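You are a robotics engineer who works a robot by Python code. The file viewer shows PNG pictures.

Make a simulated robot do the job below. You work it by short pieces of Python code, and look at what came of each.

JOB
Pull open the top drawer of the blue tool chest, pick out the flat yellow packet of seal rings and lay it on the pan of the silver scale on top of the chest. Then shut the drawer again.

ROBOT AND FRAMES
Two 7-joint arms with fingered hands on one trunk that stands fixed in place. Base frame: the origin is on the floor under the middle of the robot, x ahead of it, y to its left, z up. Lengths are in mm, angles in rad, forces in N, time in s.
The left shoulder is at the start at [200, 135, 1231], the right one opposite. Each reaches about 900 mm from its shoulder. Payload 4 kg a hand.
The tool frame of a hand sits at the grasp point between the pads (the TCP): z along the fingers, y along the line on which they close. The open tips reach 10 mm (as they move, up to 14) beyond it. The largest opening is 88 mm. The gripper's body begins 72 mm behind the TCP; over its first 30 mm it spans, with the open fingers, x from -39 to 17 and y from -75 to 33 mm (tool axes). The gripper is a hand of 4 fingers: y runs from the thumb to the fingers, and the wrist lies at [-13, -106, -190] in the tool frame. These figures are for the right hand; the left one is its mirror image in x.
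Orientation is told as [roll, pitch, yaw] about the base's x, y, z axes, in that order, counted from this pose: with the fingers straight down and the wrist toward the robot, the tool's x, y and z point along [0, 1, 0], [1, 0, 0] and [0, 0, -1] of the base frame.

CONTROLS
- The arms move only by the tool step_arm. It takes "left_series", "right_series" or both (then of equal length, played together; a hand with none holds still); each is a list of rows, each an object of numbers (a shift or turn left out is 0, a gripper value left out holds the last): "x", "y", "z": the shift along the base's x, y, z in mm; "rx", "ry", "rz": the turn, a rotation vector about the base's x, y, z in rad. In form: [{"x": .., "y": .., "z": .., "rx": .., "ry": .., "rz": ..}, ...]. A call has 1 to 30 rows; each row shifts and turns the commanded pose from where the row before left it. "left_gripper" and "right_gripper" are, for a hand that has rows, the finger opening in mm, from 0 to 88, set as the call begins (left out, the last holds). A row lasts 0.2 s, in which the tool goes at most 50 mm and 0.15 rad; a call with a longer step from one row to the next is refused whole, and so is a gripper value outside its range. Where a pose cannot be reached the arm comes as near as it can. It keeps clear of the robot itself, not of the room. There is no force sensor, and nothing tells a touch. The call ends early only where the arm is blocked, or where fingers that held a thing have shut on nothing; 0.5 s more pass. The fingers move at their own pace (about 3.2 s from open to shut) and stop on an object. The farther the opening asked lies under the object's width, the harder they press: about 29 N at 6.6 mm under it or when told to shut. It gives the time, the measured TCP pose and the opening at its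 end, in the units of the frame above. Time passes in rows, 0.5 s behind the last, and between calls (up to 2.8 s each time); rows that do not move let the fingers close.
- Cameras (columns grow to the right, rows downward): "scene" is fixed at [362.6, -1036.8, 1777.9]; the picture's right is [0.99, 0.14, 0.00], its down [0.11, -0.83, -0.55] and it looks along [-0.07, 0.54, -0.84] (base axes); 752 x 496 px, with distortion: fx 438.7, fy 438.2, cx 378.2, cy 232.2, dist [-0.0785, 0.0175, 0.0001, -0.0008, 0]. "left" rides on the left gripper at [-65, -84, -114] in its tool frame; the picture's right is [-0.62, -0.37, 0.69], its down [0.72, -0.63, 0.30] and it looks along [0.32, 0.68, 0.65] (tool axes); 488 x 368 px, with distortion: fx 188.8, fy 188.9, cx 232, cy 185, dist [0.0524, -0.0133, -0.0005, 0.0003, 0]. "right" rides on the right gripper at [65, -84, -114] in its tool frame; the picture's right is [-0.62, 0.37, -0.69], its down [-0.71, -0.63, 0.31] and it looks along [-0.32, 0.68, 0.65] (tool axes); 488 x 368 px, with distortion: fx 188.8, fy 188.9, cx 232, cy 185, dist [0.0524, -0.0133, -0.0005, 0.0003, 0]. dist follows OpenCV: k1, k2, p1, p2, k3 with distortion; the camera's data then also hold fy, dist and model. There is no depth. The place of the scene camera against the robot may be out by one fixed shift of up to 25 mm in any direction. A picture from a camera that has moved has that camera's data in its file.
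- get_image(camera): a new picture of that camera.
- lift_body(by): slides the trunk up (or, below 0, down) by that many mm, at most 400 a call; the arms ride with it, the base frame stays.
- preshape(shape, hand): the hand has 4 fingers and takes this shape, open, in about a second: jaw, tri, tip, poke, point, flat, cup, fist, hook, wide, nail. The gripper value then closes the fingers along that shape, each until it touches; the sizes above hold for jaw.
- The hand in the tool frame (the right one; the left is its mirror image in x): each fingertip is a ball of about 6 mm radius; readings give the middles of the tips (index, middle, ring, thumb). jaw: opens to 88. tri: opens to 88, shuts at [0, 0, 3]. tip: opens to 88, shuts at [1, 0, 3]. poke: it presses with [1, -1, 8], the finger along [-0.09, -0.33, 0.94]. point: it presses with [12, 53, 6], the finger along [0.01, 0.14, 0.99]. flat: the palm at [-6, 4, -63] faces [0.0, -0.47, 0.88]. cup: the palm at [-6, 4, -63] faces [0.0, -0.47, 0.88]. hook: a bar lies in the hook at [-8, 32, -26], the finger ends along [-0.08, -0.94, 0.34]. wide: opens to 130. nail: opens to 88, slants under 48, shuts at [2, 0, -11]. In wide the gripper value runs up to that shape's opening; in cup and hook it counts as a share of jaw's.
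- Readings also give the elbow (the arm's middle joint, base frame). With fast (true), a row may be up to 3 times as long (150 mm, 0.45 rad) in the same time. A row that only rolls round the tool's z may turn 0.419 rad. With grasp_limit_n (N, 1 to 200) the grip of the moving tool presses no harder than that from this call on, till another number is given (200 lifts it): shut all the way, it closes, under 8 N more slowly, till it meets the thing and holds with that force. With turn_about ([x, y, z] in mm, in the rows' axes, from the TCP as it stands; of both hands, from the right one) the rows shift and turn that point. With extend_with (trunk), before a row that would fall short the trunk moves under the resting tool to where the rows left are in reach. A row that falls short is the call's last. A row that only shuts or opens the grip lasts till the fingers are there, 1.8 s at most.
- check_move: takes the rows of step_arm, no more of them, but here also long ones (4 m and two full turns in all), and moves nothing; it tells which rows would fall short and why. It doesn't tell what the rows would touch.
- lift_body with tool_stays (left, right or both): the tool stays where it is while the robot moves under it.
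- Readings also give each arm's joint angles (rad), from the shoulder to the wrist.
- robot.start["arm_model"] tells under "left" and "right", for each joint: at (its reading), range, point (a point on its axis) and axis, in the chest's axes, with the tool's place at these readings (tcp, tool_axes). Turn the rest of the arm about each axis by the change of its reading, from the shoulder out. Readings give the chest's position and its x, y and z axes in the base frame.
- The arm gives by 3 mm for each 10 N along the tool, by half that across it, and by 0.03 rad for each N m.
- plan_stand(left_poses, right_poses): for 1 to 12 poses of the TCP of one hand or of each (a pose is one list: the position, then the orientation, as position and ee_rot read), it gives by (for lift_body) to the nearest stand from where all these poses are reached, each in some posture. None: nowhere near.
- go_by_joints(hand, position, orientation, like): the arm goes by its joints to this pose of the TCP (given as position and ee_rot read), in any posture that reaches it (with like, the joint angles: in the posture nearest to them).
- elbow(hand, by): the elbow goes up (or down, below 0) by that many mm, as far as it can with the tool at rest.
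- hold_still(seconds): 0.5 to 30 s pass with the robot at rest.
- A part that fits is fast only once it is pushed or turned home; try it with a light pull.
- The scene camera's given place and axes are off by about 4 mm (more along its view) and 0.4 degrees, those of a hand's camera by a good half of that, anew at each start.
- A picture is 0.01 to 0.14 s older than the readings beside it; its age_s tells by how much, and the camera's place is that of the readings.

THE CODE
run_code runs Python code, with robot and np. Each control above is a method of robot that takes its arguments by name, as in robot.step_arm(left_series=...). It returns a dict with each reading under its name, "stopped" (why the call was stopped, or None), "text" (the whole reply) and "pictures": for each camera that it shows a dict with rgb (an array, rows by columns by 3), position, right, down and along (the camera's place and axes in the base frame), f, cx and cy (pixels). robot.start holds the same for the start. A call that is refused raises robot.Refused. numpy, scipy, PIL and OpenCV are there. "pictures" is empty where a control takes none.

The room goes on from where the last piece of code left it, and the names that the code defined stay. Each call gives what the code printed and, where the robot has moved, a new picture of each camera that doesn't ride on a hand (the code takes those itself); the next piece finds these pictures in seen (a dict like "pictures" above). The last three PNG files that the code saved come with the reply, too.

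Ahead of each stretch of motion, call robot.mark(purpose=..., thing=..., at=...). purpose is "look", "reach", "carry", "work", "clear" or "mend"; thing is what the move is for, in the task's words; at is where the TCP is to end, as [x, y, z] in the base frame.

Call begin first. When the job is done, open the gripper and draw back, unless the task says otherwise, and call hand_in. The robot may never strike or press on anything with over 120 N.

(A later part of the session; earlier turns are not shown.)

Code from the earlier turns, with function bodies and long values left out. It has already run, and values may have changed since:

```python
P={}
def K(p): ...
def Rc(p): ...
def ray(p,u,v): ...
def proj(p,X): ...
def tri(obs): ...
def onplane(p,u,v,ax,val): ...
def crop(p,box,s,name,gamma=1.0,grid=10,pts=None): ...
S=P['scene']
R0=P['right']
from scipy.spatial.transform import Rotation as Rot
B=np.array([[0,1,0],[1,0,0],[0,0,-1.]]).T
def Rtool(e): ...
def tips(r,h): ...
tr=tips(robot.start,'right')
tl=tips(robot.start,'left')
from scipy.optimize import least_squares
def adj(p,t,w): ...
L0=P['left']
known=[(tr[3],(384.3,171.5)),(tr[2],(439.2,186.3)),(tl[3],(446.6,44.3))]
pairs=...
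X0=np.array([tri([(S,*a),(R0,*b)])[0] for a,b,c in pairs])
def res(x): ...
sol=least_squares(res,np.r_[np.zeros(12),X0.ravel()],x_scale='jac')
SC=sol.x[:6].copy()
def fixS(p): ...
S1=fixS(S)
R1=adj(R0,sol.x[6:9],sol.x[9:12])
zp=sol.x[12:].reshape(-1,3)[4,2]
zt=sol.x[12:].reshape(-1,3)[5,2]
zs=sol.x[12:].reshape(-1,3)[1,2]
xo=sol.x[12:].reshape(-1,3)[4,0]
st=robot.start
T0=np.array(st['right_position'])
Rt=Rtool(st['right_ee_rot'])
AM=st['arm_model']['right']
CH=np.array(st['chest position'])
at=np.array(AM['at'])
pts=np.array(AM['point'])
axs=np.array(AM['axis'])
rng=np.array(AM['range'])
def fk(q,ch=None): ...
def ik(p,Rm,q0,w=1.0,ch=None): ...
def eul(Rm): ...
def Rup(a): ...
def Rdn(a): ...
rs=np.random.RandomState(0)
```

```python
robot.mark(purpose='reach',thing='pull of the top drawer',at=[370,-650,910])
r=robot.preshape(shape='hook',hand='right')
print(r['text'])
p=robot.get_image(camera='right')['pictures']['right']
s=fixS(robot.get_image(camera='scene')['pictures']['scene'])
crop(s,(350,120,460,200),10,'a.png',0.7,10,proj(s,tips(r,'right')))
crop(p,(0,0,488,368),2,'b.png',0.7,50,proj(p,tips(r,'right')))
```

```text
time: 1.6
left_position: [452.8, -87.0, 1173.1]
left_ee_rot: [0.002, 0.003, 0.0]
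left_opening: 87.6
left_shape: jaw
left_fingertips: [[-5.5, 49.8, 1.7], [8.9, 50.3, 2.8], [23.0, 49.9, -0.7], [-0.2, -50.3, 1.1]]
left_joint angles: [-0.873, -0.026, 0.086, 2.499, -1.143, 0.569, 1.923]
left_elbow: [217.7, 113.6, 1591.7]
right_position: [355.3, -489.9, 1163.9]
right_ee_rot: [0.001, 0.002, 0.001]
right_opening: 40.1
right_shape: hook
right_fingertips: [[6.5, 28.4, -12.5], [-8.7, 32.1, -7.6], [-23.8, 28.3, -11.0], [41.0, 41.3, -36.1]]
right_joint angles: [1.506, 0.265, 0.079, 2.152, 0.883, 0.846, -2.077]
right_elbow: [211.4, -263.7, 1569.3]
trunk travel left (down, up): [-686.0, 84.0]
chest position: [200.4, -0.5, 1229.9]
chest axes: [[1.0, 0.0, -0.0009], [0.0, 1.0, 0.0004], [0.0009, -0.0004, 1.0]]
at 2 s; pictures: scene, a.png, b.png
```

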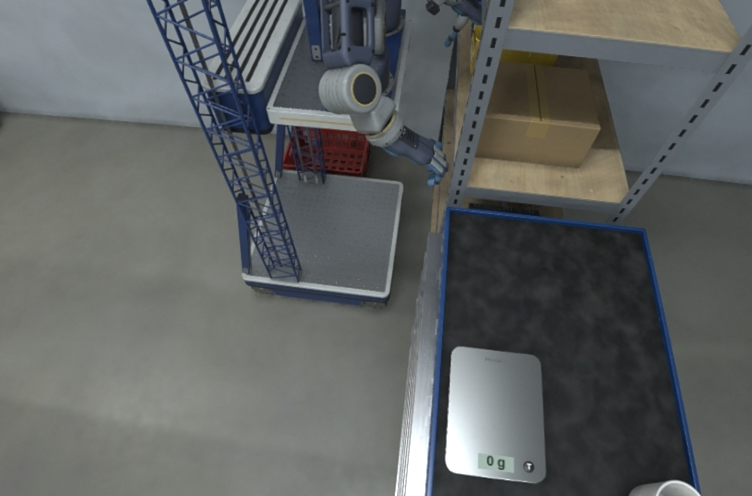

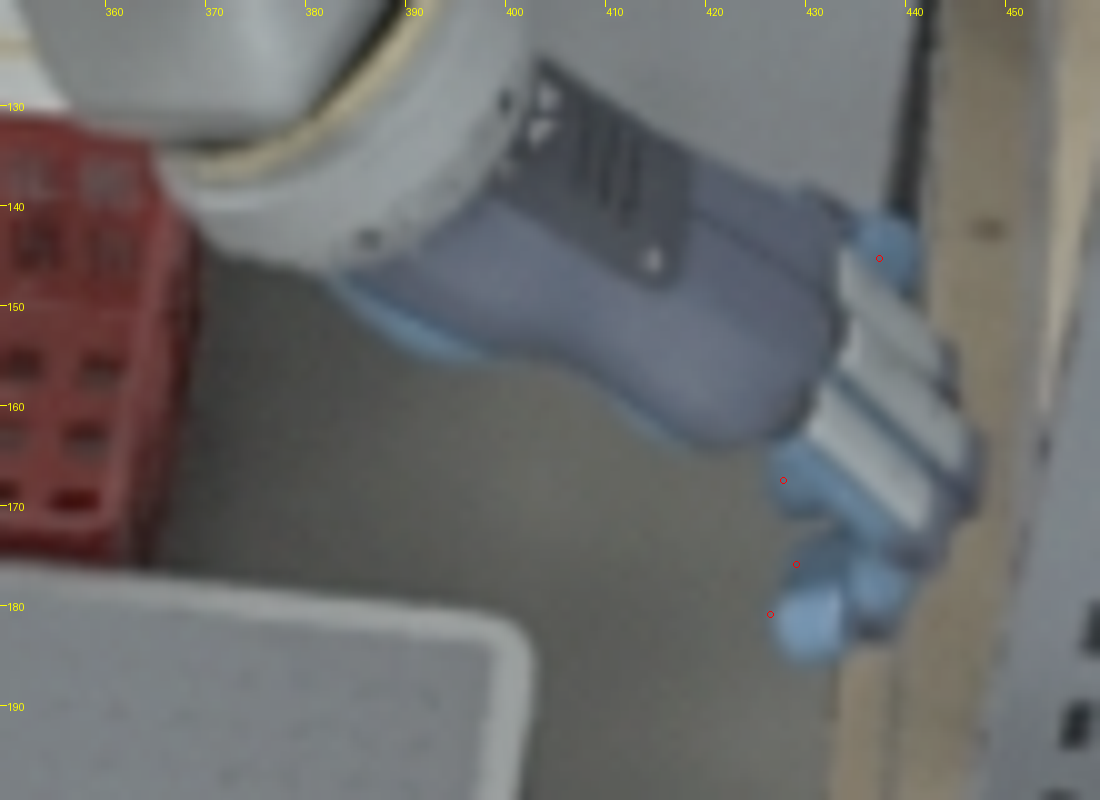

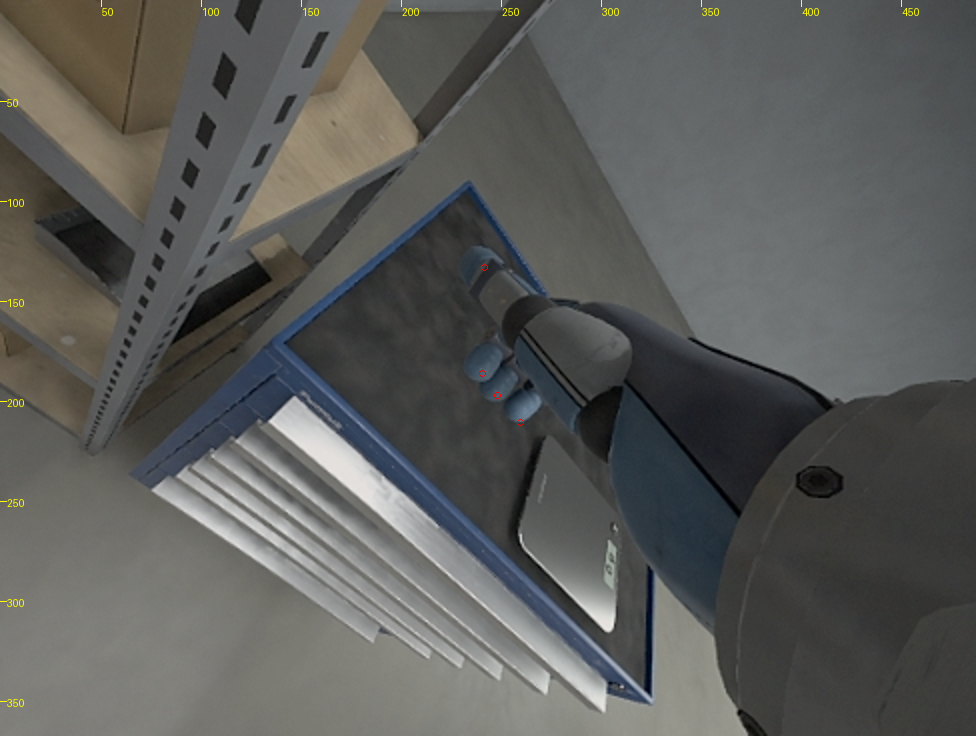

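```python
for n,q in dict(pip=(441.5,172.5),dip=(435,181),tip=(430.5,182)).items():
    print(n,Rt.T@(onplane(s,*q,1,-513)-T0))
A=0.35
cur_p=np.array(r['right_position']);cur_R=Rtool(r['right_ee_rot'])
q0=np.array(r['right_joint angles'])
tgt=np.array([375,-650,922.])
q1,e=ik(tgt,Rup(A),np.array([1.75,1.44,.28,1.39,1.23,1.08,.4]));print(q1,e)
def rows_from(poses,p0,R0_):
    rows=[]
    for p_,R_ in poses:
        d=p_-p0;w=Rot.from_matrix(R_@R0_.T).as_rotvec()
        rows.append(dict(x=float(d[0]),y=float(d[1]),z=float(d[2]),rx=float(w[0]),ry=float(w[1]),rz=float(w[2])));p0,R0_=p_,R_
    return rows
def prof(n,k=3):
    v=np.minimum(np.minimum(np.arange(1,n+1),np.arange(n,0,-1))/k,1.);return np.cumsum(v)/v.sum()
w=Rot.from_matrix(Rup(A)@cur_R.T).as_rotvec()
mid=Rot.from_matrix(fk((q0+q1)/2)[1]@cur_R.T).as_rotvec();print(w,mid)
if w@mid<0: w=-w/np.linalg.norm(w)*(2*np.pi-np.linalg.norm(w))
poses=[];q=q0
for t in prof(24):
    pp=cur_p+(tgt-cur_p)*t+np.array([-20*np.sin(np.pi*t),0,0]);RR=Rot.from_rotvec(w*t).as_matrix()@cur_R
    poses.append((pp,RR));q,e=ik(pp,RR,q);print(round(t,2),q.round(2),round(e,1),fk(q)[2][5].round(),fk(q)[2][3].round())
rows=rows_from(poses,cur_p,cur_R)
print(robot.check_move(right_series=rows)['text'])
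print(robot.check_move(right_series=rows+[dict(x=45),dict(z=25),dict(x=-150),dict(x=-150)])['text'])
```

```text
pip [-22.615  51.804 -36.826]
dip [-22.631  43.152 -12.609]
tip [-22.627  35.56   -8.594]
[1.808 1.447 0.236 1.373 1.18  1.146 0.404] 0.0005809074564244112
[ 2.572  0.002 -1.803] [ 1.166 -0.135 -1.043]
0.02 [ 1.5   0.29  0.07  2.13  0.87  0.86 -2.03] 0.0 [ 249. -510. 1350.] [ 211. -274. 1565.]
0.05 [ 1.5   0.34  0.06  2.09  0.86  0.89 -1.95] 0.0 [ 246. -523. 1341.] [ 212. -289. 1558.]
0.09 [ 1.49  0.41  0.03  2.04  0.85  0.93 -1.83] 0.0 [ 242. -544. 1326.] [ 214. -311. 1547.]
0.14 [ 1.49  0.48  0.01  1.98  0.84  0.98 -1.71] 0.0 [ 236. -563. 1310.] [ 215. -333. 1534.]
0.18 [ 1.49  0.55 -0.01  1.92  0.85  1.03 -1.6 ] 0.0 [ 230. -581. 1292.] [ 216. -354. 1519.]
0.23 [ 1.5   0.62 -0.03  1.87  0.85  1.08 -1.49] 0.0 [ 223. -598. 1273.] [ 216. -373. 1503.]
0.27 [ 1.5   0.69 -0.05  1.81  0.87  1.13 -1.39] 0.0 [ 216. -614. 1253.] [ 215. -392. 1486.]
0.32 [ 1.51  0.76 -0.06  1.75  0.88  1.18 -1.28] 0.0 [ 208. -628. 1232.] [ 214. -409. 1468.]
0.36 [ 1.52  0.82 -0.07  1.7   0.9   1.23 -1.17] 0.0 [ 200. -640. 1211.] [ 212. -424. 1449.]
0.41 [ 1.53  0.89 -0.08  1.65  0.93  1.27 -1.06] 0.0 [ 193. -650. 1189.] [ 210. -438. 1430.]
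0.45 [ 1.54  0.95 -0.09  1.6   0.95  1.31 -0.96] 0.0 [ 185. -659. 1167.] [ 207. -450. 1410.]
0.5 [ 1.55  1.01 -0.1   1.56  0.98  1.35 -0.85] 0.0 [ 178. -665. 1145.] [ 203. -460. 1391.]
0.55 [ 1.56  1.07 -0.1   1.51  1.01  1.38 -0.74] 0.0 [ 171. -670. 1123.] [ 200. -469. 1372.]
0.59 [ 1.57  1.12 -0.1   1.48  1.05  1.4  -0.63] 0.0 [ 165. -672. 1101.] [ 196. -476. 1354.]
0.64 [ 1.58  1.17 -0.1   1.44  1.09  1.42 -0.51] 0.0 [ 160. -673. 1080.] [ 193. -481. 1337.]
0.68 [ 1.59  1.22 -0.1   1.42  1.13  1.43 -0.4 ] 0.0 [ 156. -672. 1060.] [ 190. -486. 1320.]
0.73 [ 1.6   1.26 -0.1   1.4   1.17  1.44 -0.29] 0.0 [ 153. -670. 1041.] [ 187. -489. 1305.]
0.77 [ 1.6   1.3  -0.09  1.38  1.21  1.44 -0.18] 0.0 [ 151. -666. 1024.] [ 185. -492. 1292.]
0.82 [ 1.61  1.33 -0.08  1.37  1.25  1.43 -0.08] 0.0 [ 151. -662. 1007.] [ 183. -494. 1280.]
0.86 [ 1.61  1.36 -0.08  1.36  1.3   1.42  0.03] 0.0 [ 151. -656.  992.] [ 181. -495. 1269.]
0.91 [ 1.61  1.39 -0.07  1.36  1.34  1.4   0.14] 0.0 [ 153. -650.  979.] [ 181. -496. 1260.]
0.95 [ 1.62  1.41 -0.06  1.37  1.39  1.38  0.24] 0.0 [ 156. -644.  967.] [ 181. -496. 1252.]
0.98 [ 1.62  1.42 -0.05  1.37  1.42  1.36  0.31] 0.0 [ 159. -640.  960.] [ 181. -497. 1247.]
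1.0 [ 1.62  1.43 -0.05  1.37  1.44  1.35  0.35] 0.0 [ 160. -637.  956.] [ 181. -497. 1245.]
every row is in reach
right fingertips at the last pose, as now bent (base frame): [[372.0, -657.0, 891.0], [378.0, -641.0, 890.0], [374.0, -626.0, 891.0], [355.0, -691.0, 872.0]]
every row is in reach
right fingertips at the last pose, as now bent (base frame): [[117.0, -657.0, 916.0], [123.0, -641.0, 915.0], [119.0, -626.0, 916.0], [100.0, -691.0, 897.0]]
at 2 s; pictures: scene
```

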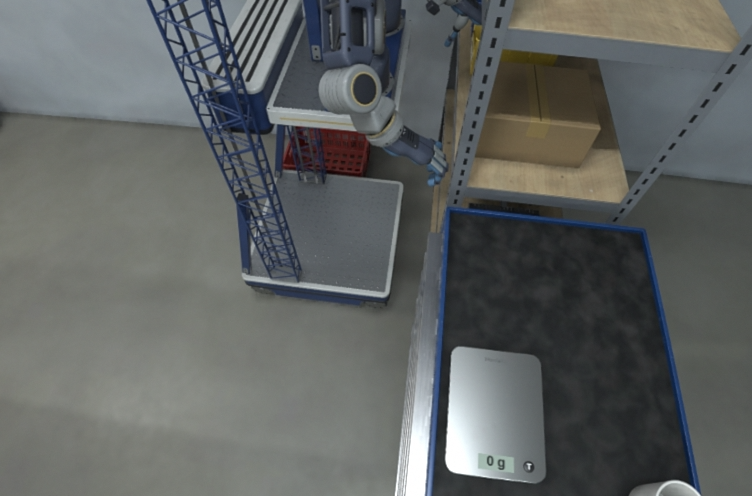

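```python
robot.mark(purpose='reach',thing='pull of the top drawer',at=tgt.tolist())
r=robot.step_arm(right_series=rows)
def show(r): print('stopped',r['stopped'],'t',r['time'],'pos',r['right_position'],'rot',r['right_ee_rot'],'open',r['right_opening'],'\ntips',r['right_fingertips'],'\nq',r['right_joint angles'],'chest',r['chest position'],'left',r['left_position'],'\ntips base',tips(r,'right').round(1).tolist())
show(r)
def pics():
    return robot.get_image(camera='right')['pictures']['right'],fixS(robot.get_image(camera='scene')['pictures']['scene'])
p1,s1=pics()
crop(p1,(0,0,488,368),3,'a.png',0.7,20,proj(p1,np.r_[tips(r,'right'),[[405,y,z] for y in(-457,-550,-650,-750) for z in(928,906,840)]]))
```

```text
stopped None t 7.4 pos [375.0, -650.0, 922.3] rot [-3.135, 1.23, 0.013] open 40.1 
tips [[6.5, 28.3, -12.8], [-8.6, 31.0, -8.0], [-23.7, 26.0, -12.9], [41.0, 39.9, -35.3]] 
q [1.614, 1.422, -0.052, 1.379, 1.433, 1.353, 0.349] chest [200.4, -0.8, 1229.9] left [452.7, -87.4, 1173.1] 
tips base [[372.4, -656.4, 891.3], [377.8, -641.3, 890.4], [371.4, -626.3, 893.5], [355.3, -691.0, 872.8]]
at 7 s; pictures: scene, a.png
```

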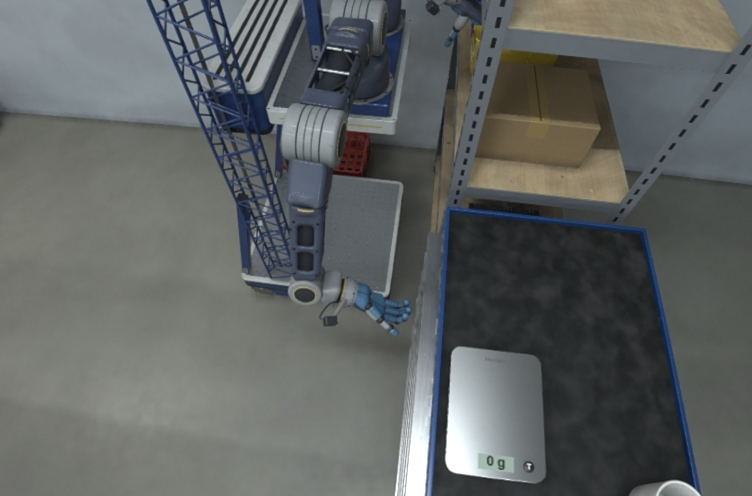

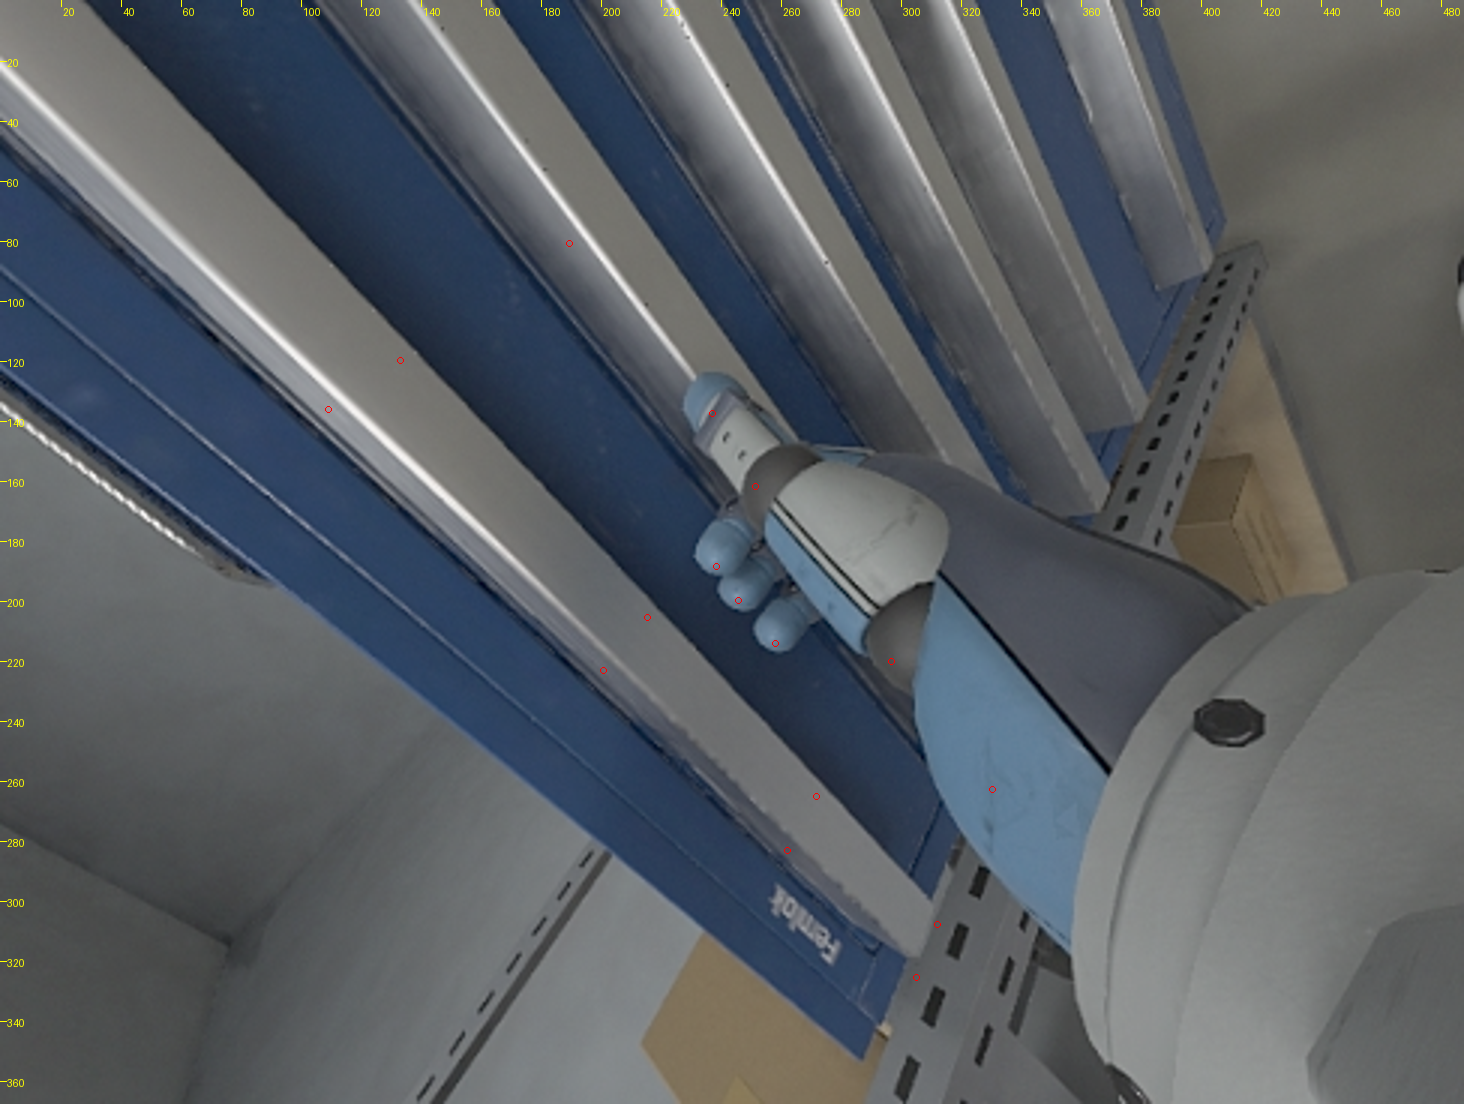

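```python
def c3(u,v): return (u/3-.5+.17,v/3-.5+.17)
def line_xz(obs):
    A_=[];b_=[]
    for p,u,v in obs:
        o,d=ray(p,u,v);n=np.array([d[2],-d[0]]);n/=np.linalg.norm(n);A_.append(n);b_.append(n@o[[0,2]])
    A_=np.array(A_);b_=np.array(b_);x=np.linalg.lstsq(A_,b_,rcond=None)[0];return x.round(1),(A_@x-b_).round(1)
print('corner',tri([(p1,*c3(918,958)),(R0,133,210)]),tri([(p1,*c3(918,958)),(R0,133,210),(S1,428.5,231.7)]))
print('lip low corner',tri([(p1,*c3(938,903)),(R0,128.7,212.7)]))
print('top corner',tri([(p1,*c3(863,1061)),(R0,135.5,169.5)]))
print('top edge',line_xz([(p1,*c3(300,360)),(p1,*c3(500,562)),(R0,133,210),(R0,192,259),(R0,217,281)]))
print('root',line_xz([(p1,*c3(300,397)),(p1,*c3(500,587)),(R0,147,197),(R0,203,248)]))
for x in (405,410):
    print(x,'top',onplane(p1,*c3(500,562),0,x),'low',onplane(p1,*c3(330,263),0,x),onplane(p1,*c3(700,662),0,x),'2nd',onplane(p1,*c3(620,278),0,x),'2nd low',onplane(p1,*c3(700,320),0,x))
crop(s1,(330,270,460,350),10,'a.png',0.8,10,proj(s1,np.r_[tips(r,'right'),[[409,-650,922],[444,-650,922]]]))
crop(p1,(170,150,330,340),6,'b.png',0.7,10,proj(p1,[[409,y,z] for y in(-460,-550,-600,-650) for z in(923,899)]))
```

```text
corner (array([ 408.4, -458.4,  922.2]), [1.8, 1.8]) (array([ 407.4, -457. ,  923.8]), [2.3, 2.9, 3.1])
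lip low corner (array([ 409. , -458.7,  898.9]), [1.8, 1.8])
top corner (array([ 444.8, -411.3,  965.3]), [1.5, 1.5])
top edge (array([410. , 923.9]), array([-1. ,  1. , -0.5,  0.5, -0. ]))
root (array([443.7, 923.7]), array([-0.4,  0.4,  0.4, -0.4]))
405 top [ 405.  -695.1  926. ] low [ 405.  -775.7  901.5] [ 405.  -624.4  903.2] 2nd [ 405.  -733.6  832.1] 2nd low [ 405.  -707.1  814.8]
410 top [ 410.  -694.5  924.9] low [ 410.  -777.5  899.7] [ 410.  -621.6  901.5] 2nd [ 410.  -734.2  828.2] 2nd low [ 410.  -706.9  810.4]
at 7 s; pictures: a.png, b.png
```

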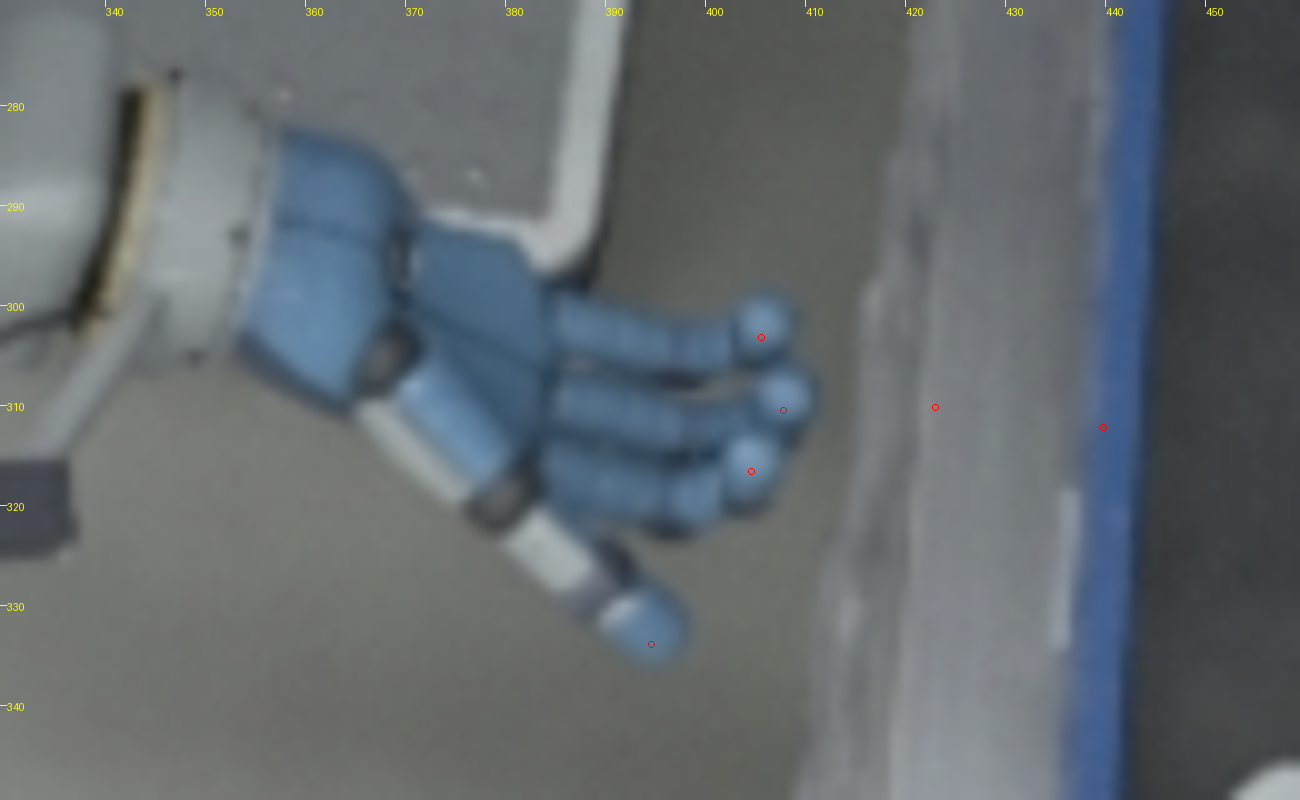

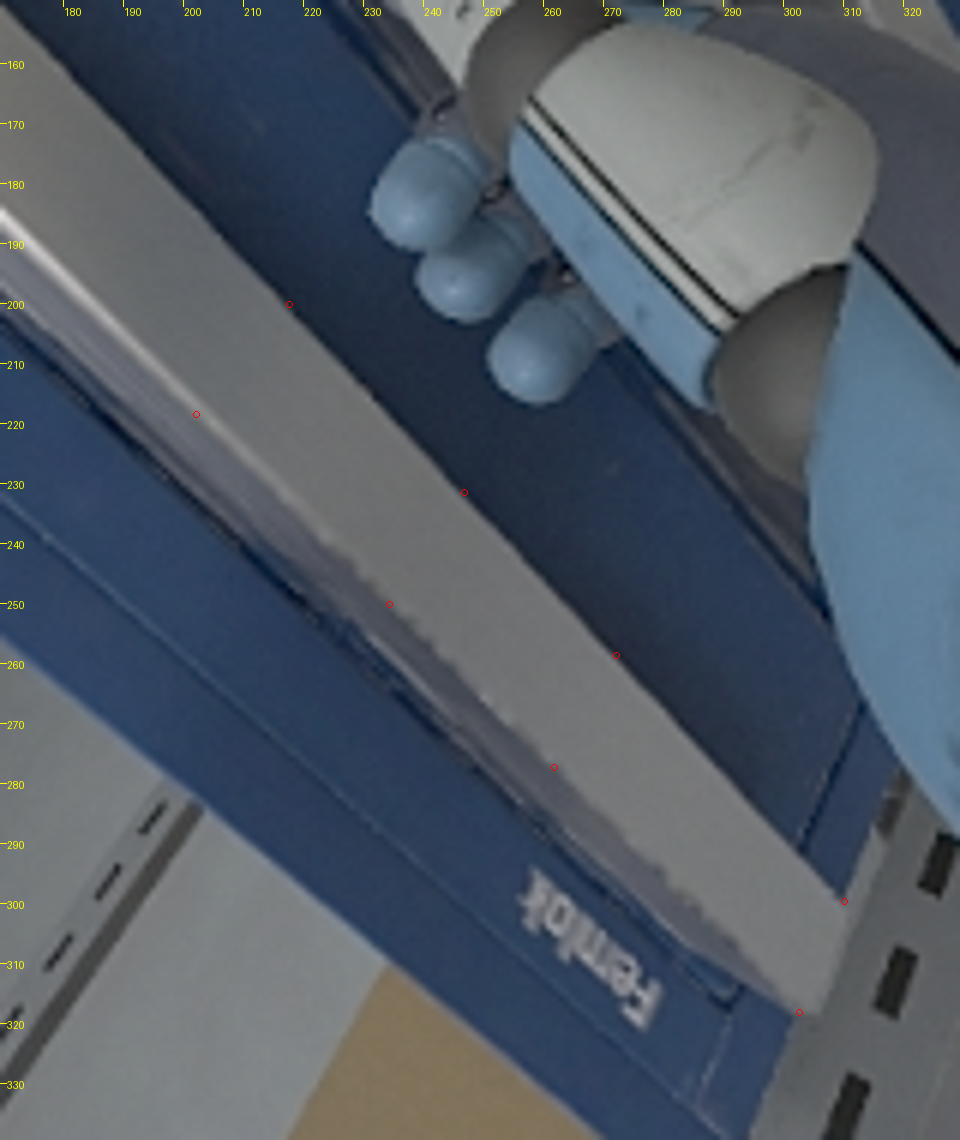

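```python
cmd_p=tgt.copy();cmd_R=Rup(A)
def go(poses,check=False,**kw):
    global cmd_p,cmd_R,r
    poses=[(np.array(a[0],float),a[1]) if isinstance(a,tuple) else (np.array(a,float),cmd_R) for a in poses]
    rows=rows_from(poses,cmd_p,cmd_R)
    if check:
        print(robot.check_move(right_series=rows)['text']);return
    r=robot.step_arm(right_series=rows,**kw);cmd_p,cmd_R=poses[-1];show(r)
robot.mark(purpose='reach',thing='pull of the top drawer',at=[422,-650,942])
go([[387,-650,916],[405,-650,915],[420,-650,915],[424,-650,918],[424,-650,930],[422,-650,942]])
p2,s2=pics()
crop(p2,(150,90,350,280),6,'a.png',0.7,10,proj(p2,tips(r,'right')))
crop(s2,(330,270,460,350),8,'b.png',0.8,10,proj(s2,tips(r,'right')))
```

```text
stopped None t 9.1 pos [422.3, -649.5, 941.5] rot [-3.136, 1.23, 0.012] open 40.1 
tips [[6.5, 28.3, -12.8], [-8.6, 31.0, -8.0], [-23.7, 26.0, -12.9], [41.0, 39.9, -35.3]] 
q [1.553, 1.367, -0.005, 1.433, 1.478, 1.286, 0.36] chest [200.4, -0.8, 1229.9] left [452.8, -87.4, 1173.0] 
tips base [[419.7, -656.0, 910.5], [425.1, -640.8, 909.6], [418.7, -625.8, 912.7], [402.6, -690.5, 892.0]]
at 9 s; pictures: scene, a.png, b.png
```

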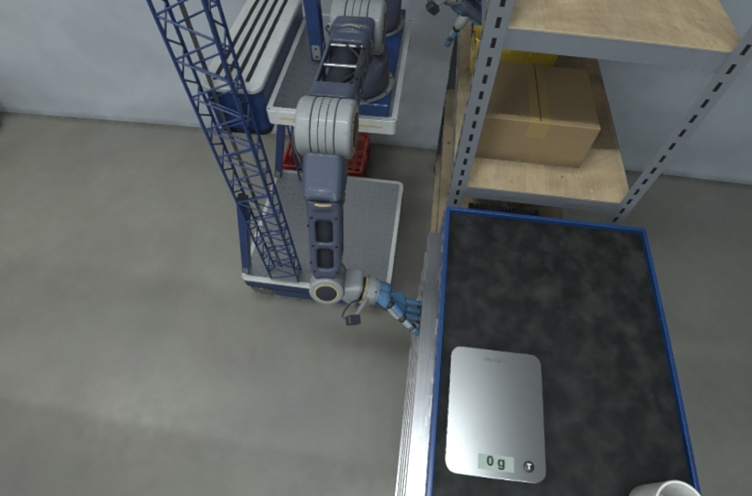

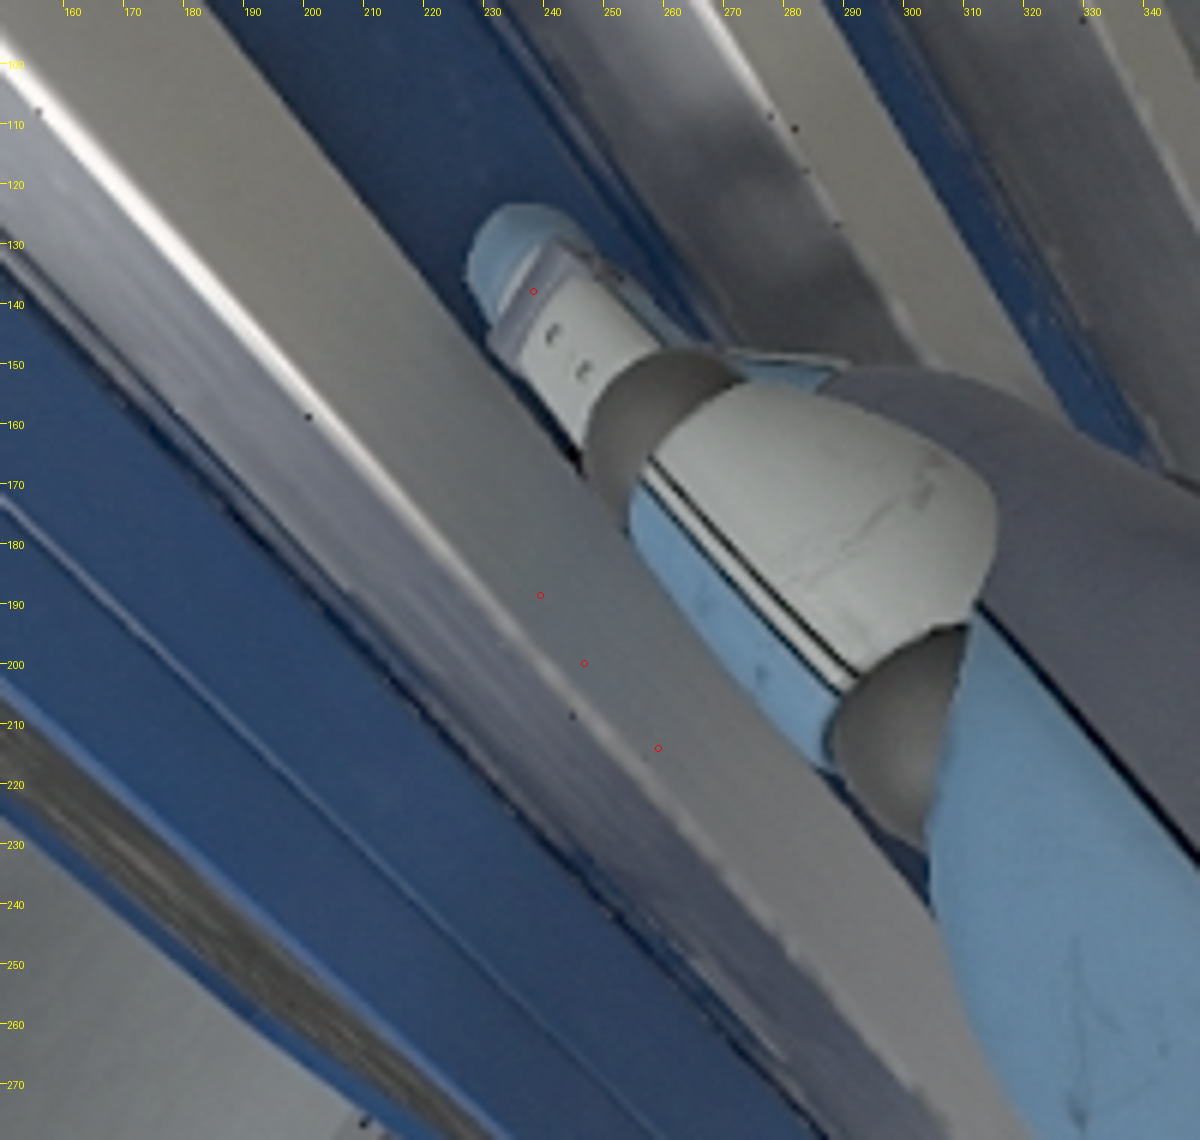

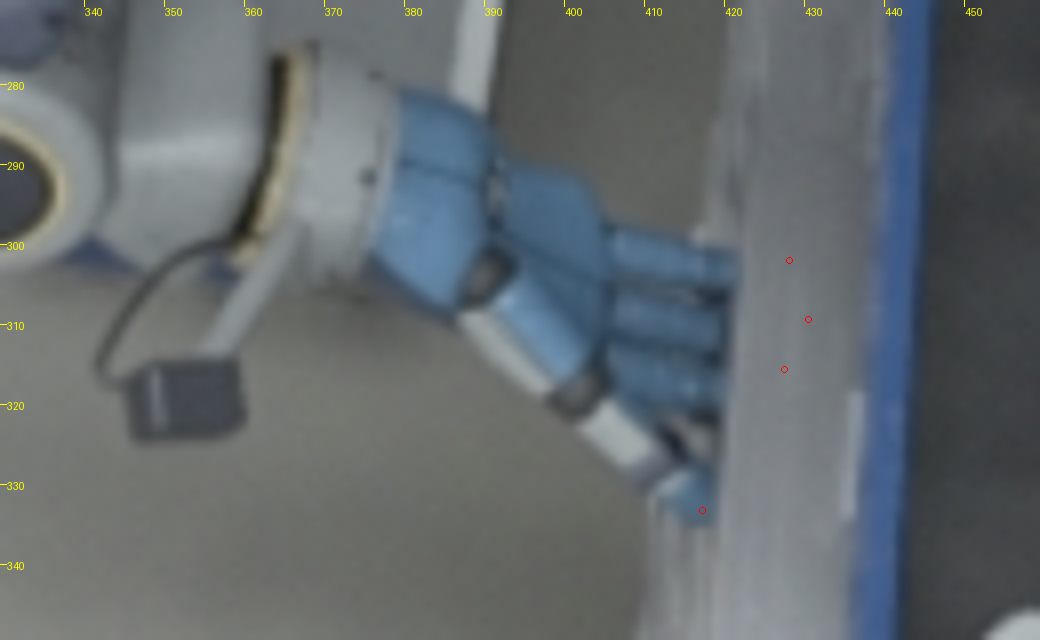

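```python
robot.mark(purpose='work',thing='top drawer',at=[200,-650,946])
dx=np.array([4,5,6,8,10,14,18,20,20,20,20,20,18,15,12,8,4.]);xs=422-np.cumsum(dx);print(xs)
go([[x,-650,946] for x in xs])
p3,s3=pics()
crop(p3,(0,0,488,368),2,'a.png',0.7,20)
crop(s3,(240,200,480,496),4,'b.png',0.8,20)
```

```text
[418. 413. 407. 399. 389. 375. 357. 337. 317. 297. 277. 257. 239. 224.
 212. 204. 200.]
stopped None t 12.8 pos [200.7, -648.2, 945.4] rot [-3.134, 1.216, 0.01] open 39.7 
tips [[7.0, 27.4, -13.8], [-8.6, 31.0, -8.0], [-23.7, 26.0, -12.9], [41.0, 39.9, -35.3]] 
q [1.864, 1.442, -0.187, 1.22, 1.244, 1.609, 0.403] chest [200.3, -0.9, 1230.2] left [452.6, -87.5, 1173.1] 
tips base [[197.3, -655.1, 914.9], [203.9, -639.5, 913.6], [197.6, -624.4, 916.6], [181.6, -689.1, 895.6]]
at 13 s; pictures: scene, a.png, b.png
```

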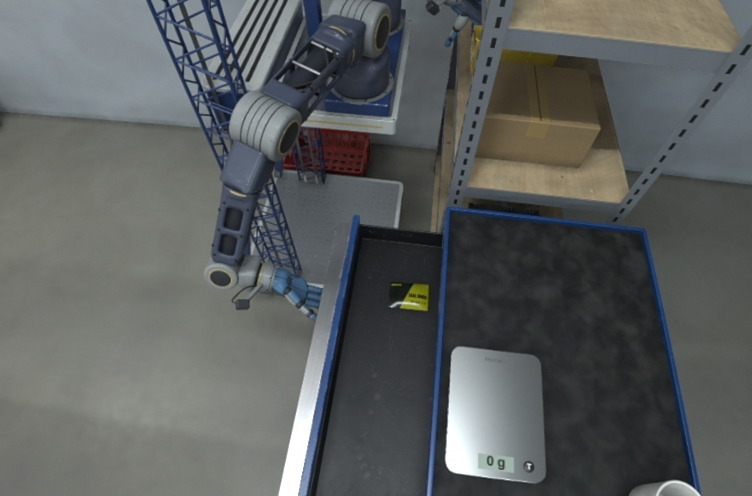

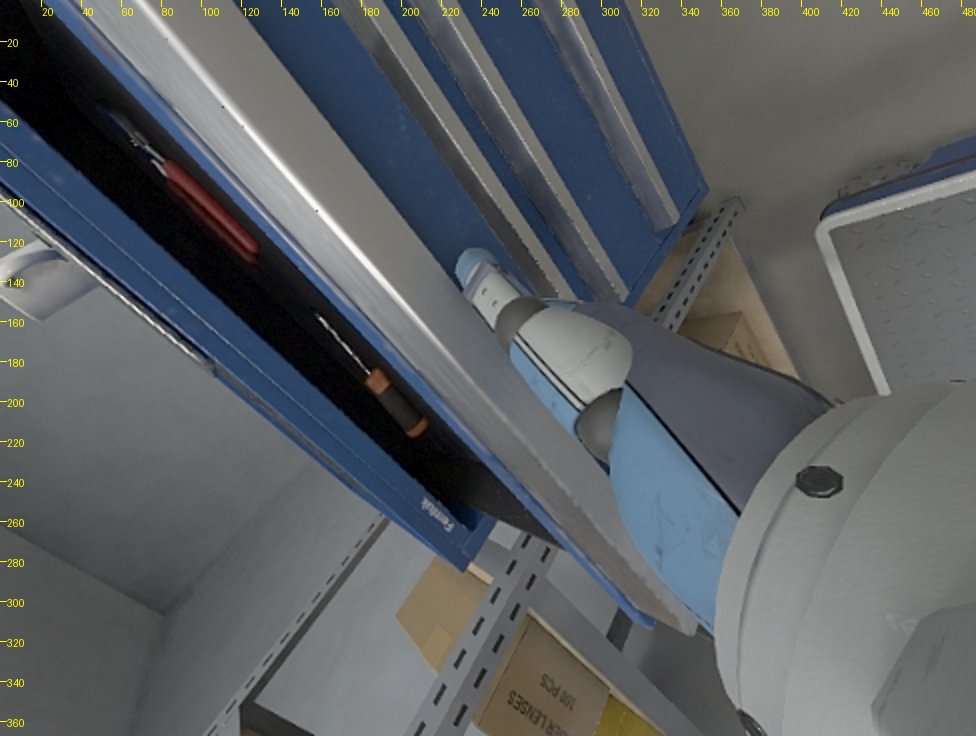

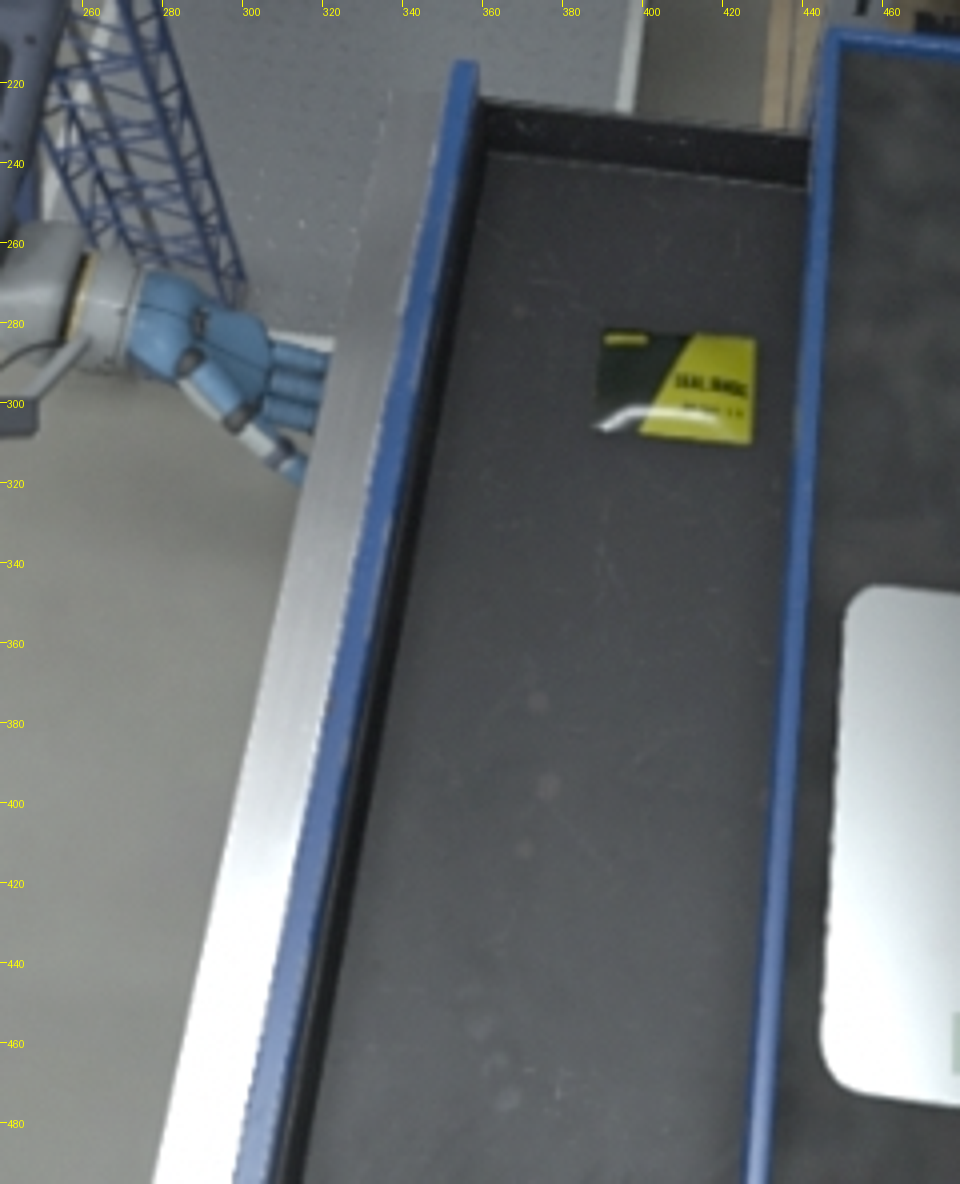

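```python
ims=[robot.get_image(camera='scene')['pictures']['scene']['rgb'].astype(float) for i in range(6)]
s3a=dict(s3);s3a['rgb']=np.mean(ims,0).astype(np.uint8)
crop(s3a,(375,270,445,325),16,'a.png',0.7,5)
for z in (845,855,865):
    c=np.array([onplane(S1,*q,2,z) for q in [(389.5,281.5),(428,283.5),(427,310),(387.5,307)]]);print(z,c.tolist(),c.mean(0),np.linalg.norm(c-np.roll(c,1,0),axis=1))
print('front',onplane(S1,359,214.5,2,927),onplane(S1,353,214.5,2,927),onplane(S1,336.5,221.5,2,924))
for y in (-440,-445,-450): print('wall',onplane(S1,400,227.5,1,y),onplane(S1,400,241.5,1,y))
```

```text
845 [[328.2, -554.0, 845.0], [418.8, -547.4, 845.0], [421.5, -614.8, 845.0], [331.4, -619.1, 845.0]] [ 374.975 -583.825  845.   ] [65.179 90.84  67.454 90.203]
855 [[328.6, -559.0, 855.0], [418.2, -552.5, 855.0], [420.9, -619.1, 855.0], [331.8, -623.4, 855.0]] [ 374.875 -588.5    855.   ] [64.479 89.835 66.655 89.204]
865 [[329.0, -564.0, 865.0], [417.7, -557.6, 865.0], [420.3, -623.5, 865.0], [332.2, -627.7, 865.0]] [ 374.8 -593.2  865. ] [63.78  88.931 65.951 88.2  ]
front [ 238.8 -428.8  927. ] [ 224.6 -430.6  927. ] [ 188.9 -453.6  924. ]
wall [ 338.5 -440.   907.6] [ 340.9 -440.   845. ]
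wall [ 338.7 -445.   915.1] [ 341.1 -445.   853.1]
wall [ 339.  -450.   922.6] [ 341.3 -450.   861.1]
at 13 s; pictures: a.png
```

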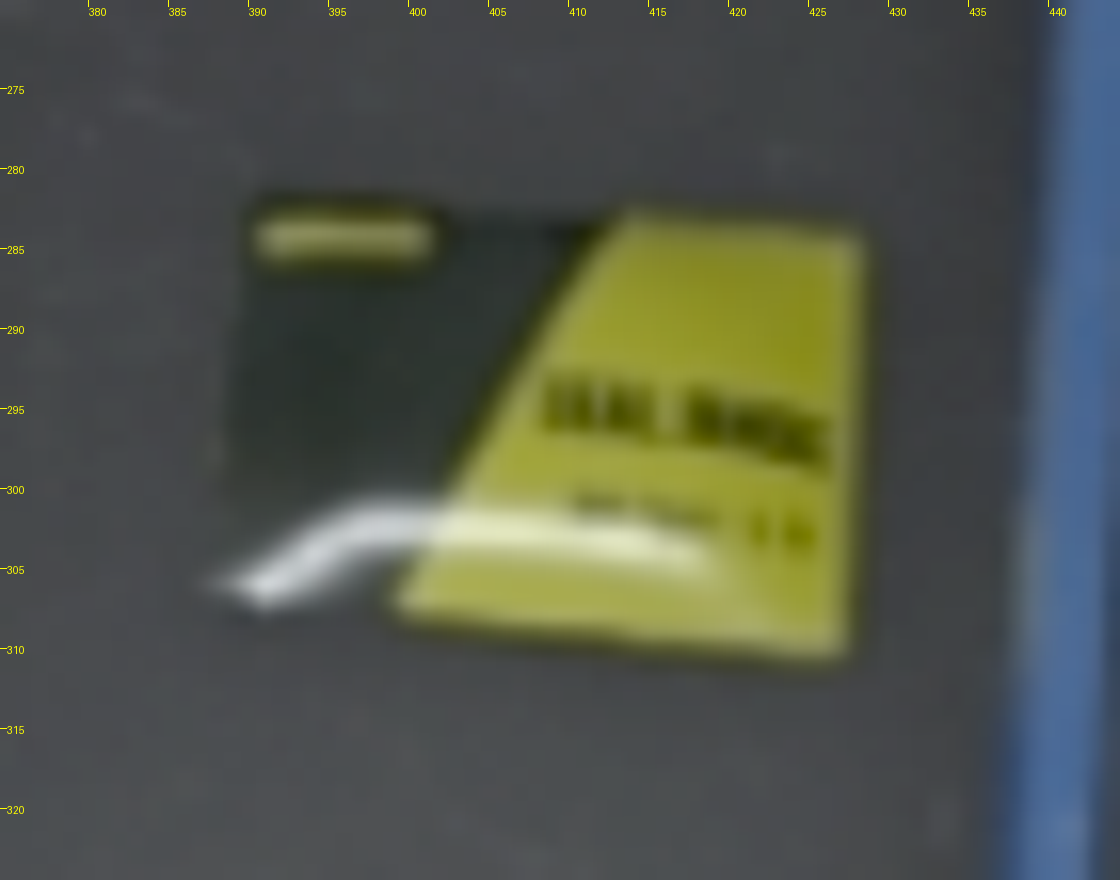

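```python
robot.mark(purpose='work',thing='top drawer',at=[155,-650,946])
go([[x,-650,946] for x in (195,187,178,170,164,159,155)])
p4,s4=pics()
crop(p4,(0,0,488,368),2,'a.png',0.6,20)
crop(s4,(240,200,480,400),4,'b.png',0.8,20)
```

```text
stopped None t 14.7 pos [155.8, -649.1, 946.9] rot [3.141, 1.216, 0.002] open 39.8 
tips [[6.7, 28.2, -13.9], [-8.6, 31.0, -8.0], [-23.7, 26.0, -12.9], [41.0, 39.9, -35.3]] 
q [1.934, 1.48, -0.211, 1.11, 1.204, 1.679, 0.436] chest [200.3, -1.0, 1230.2] left [452.6, -87.5, 1173.1] 
tips base [[152.6, -655.8, 915.6], [159.0, -640.5, 915.0], [152.7, -625.4, 918.0], [136.7, -690.2, 897.2]]
at 15 s; pictures: scene, a.png, b.png
```

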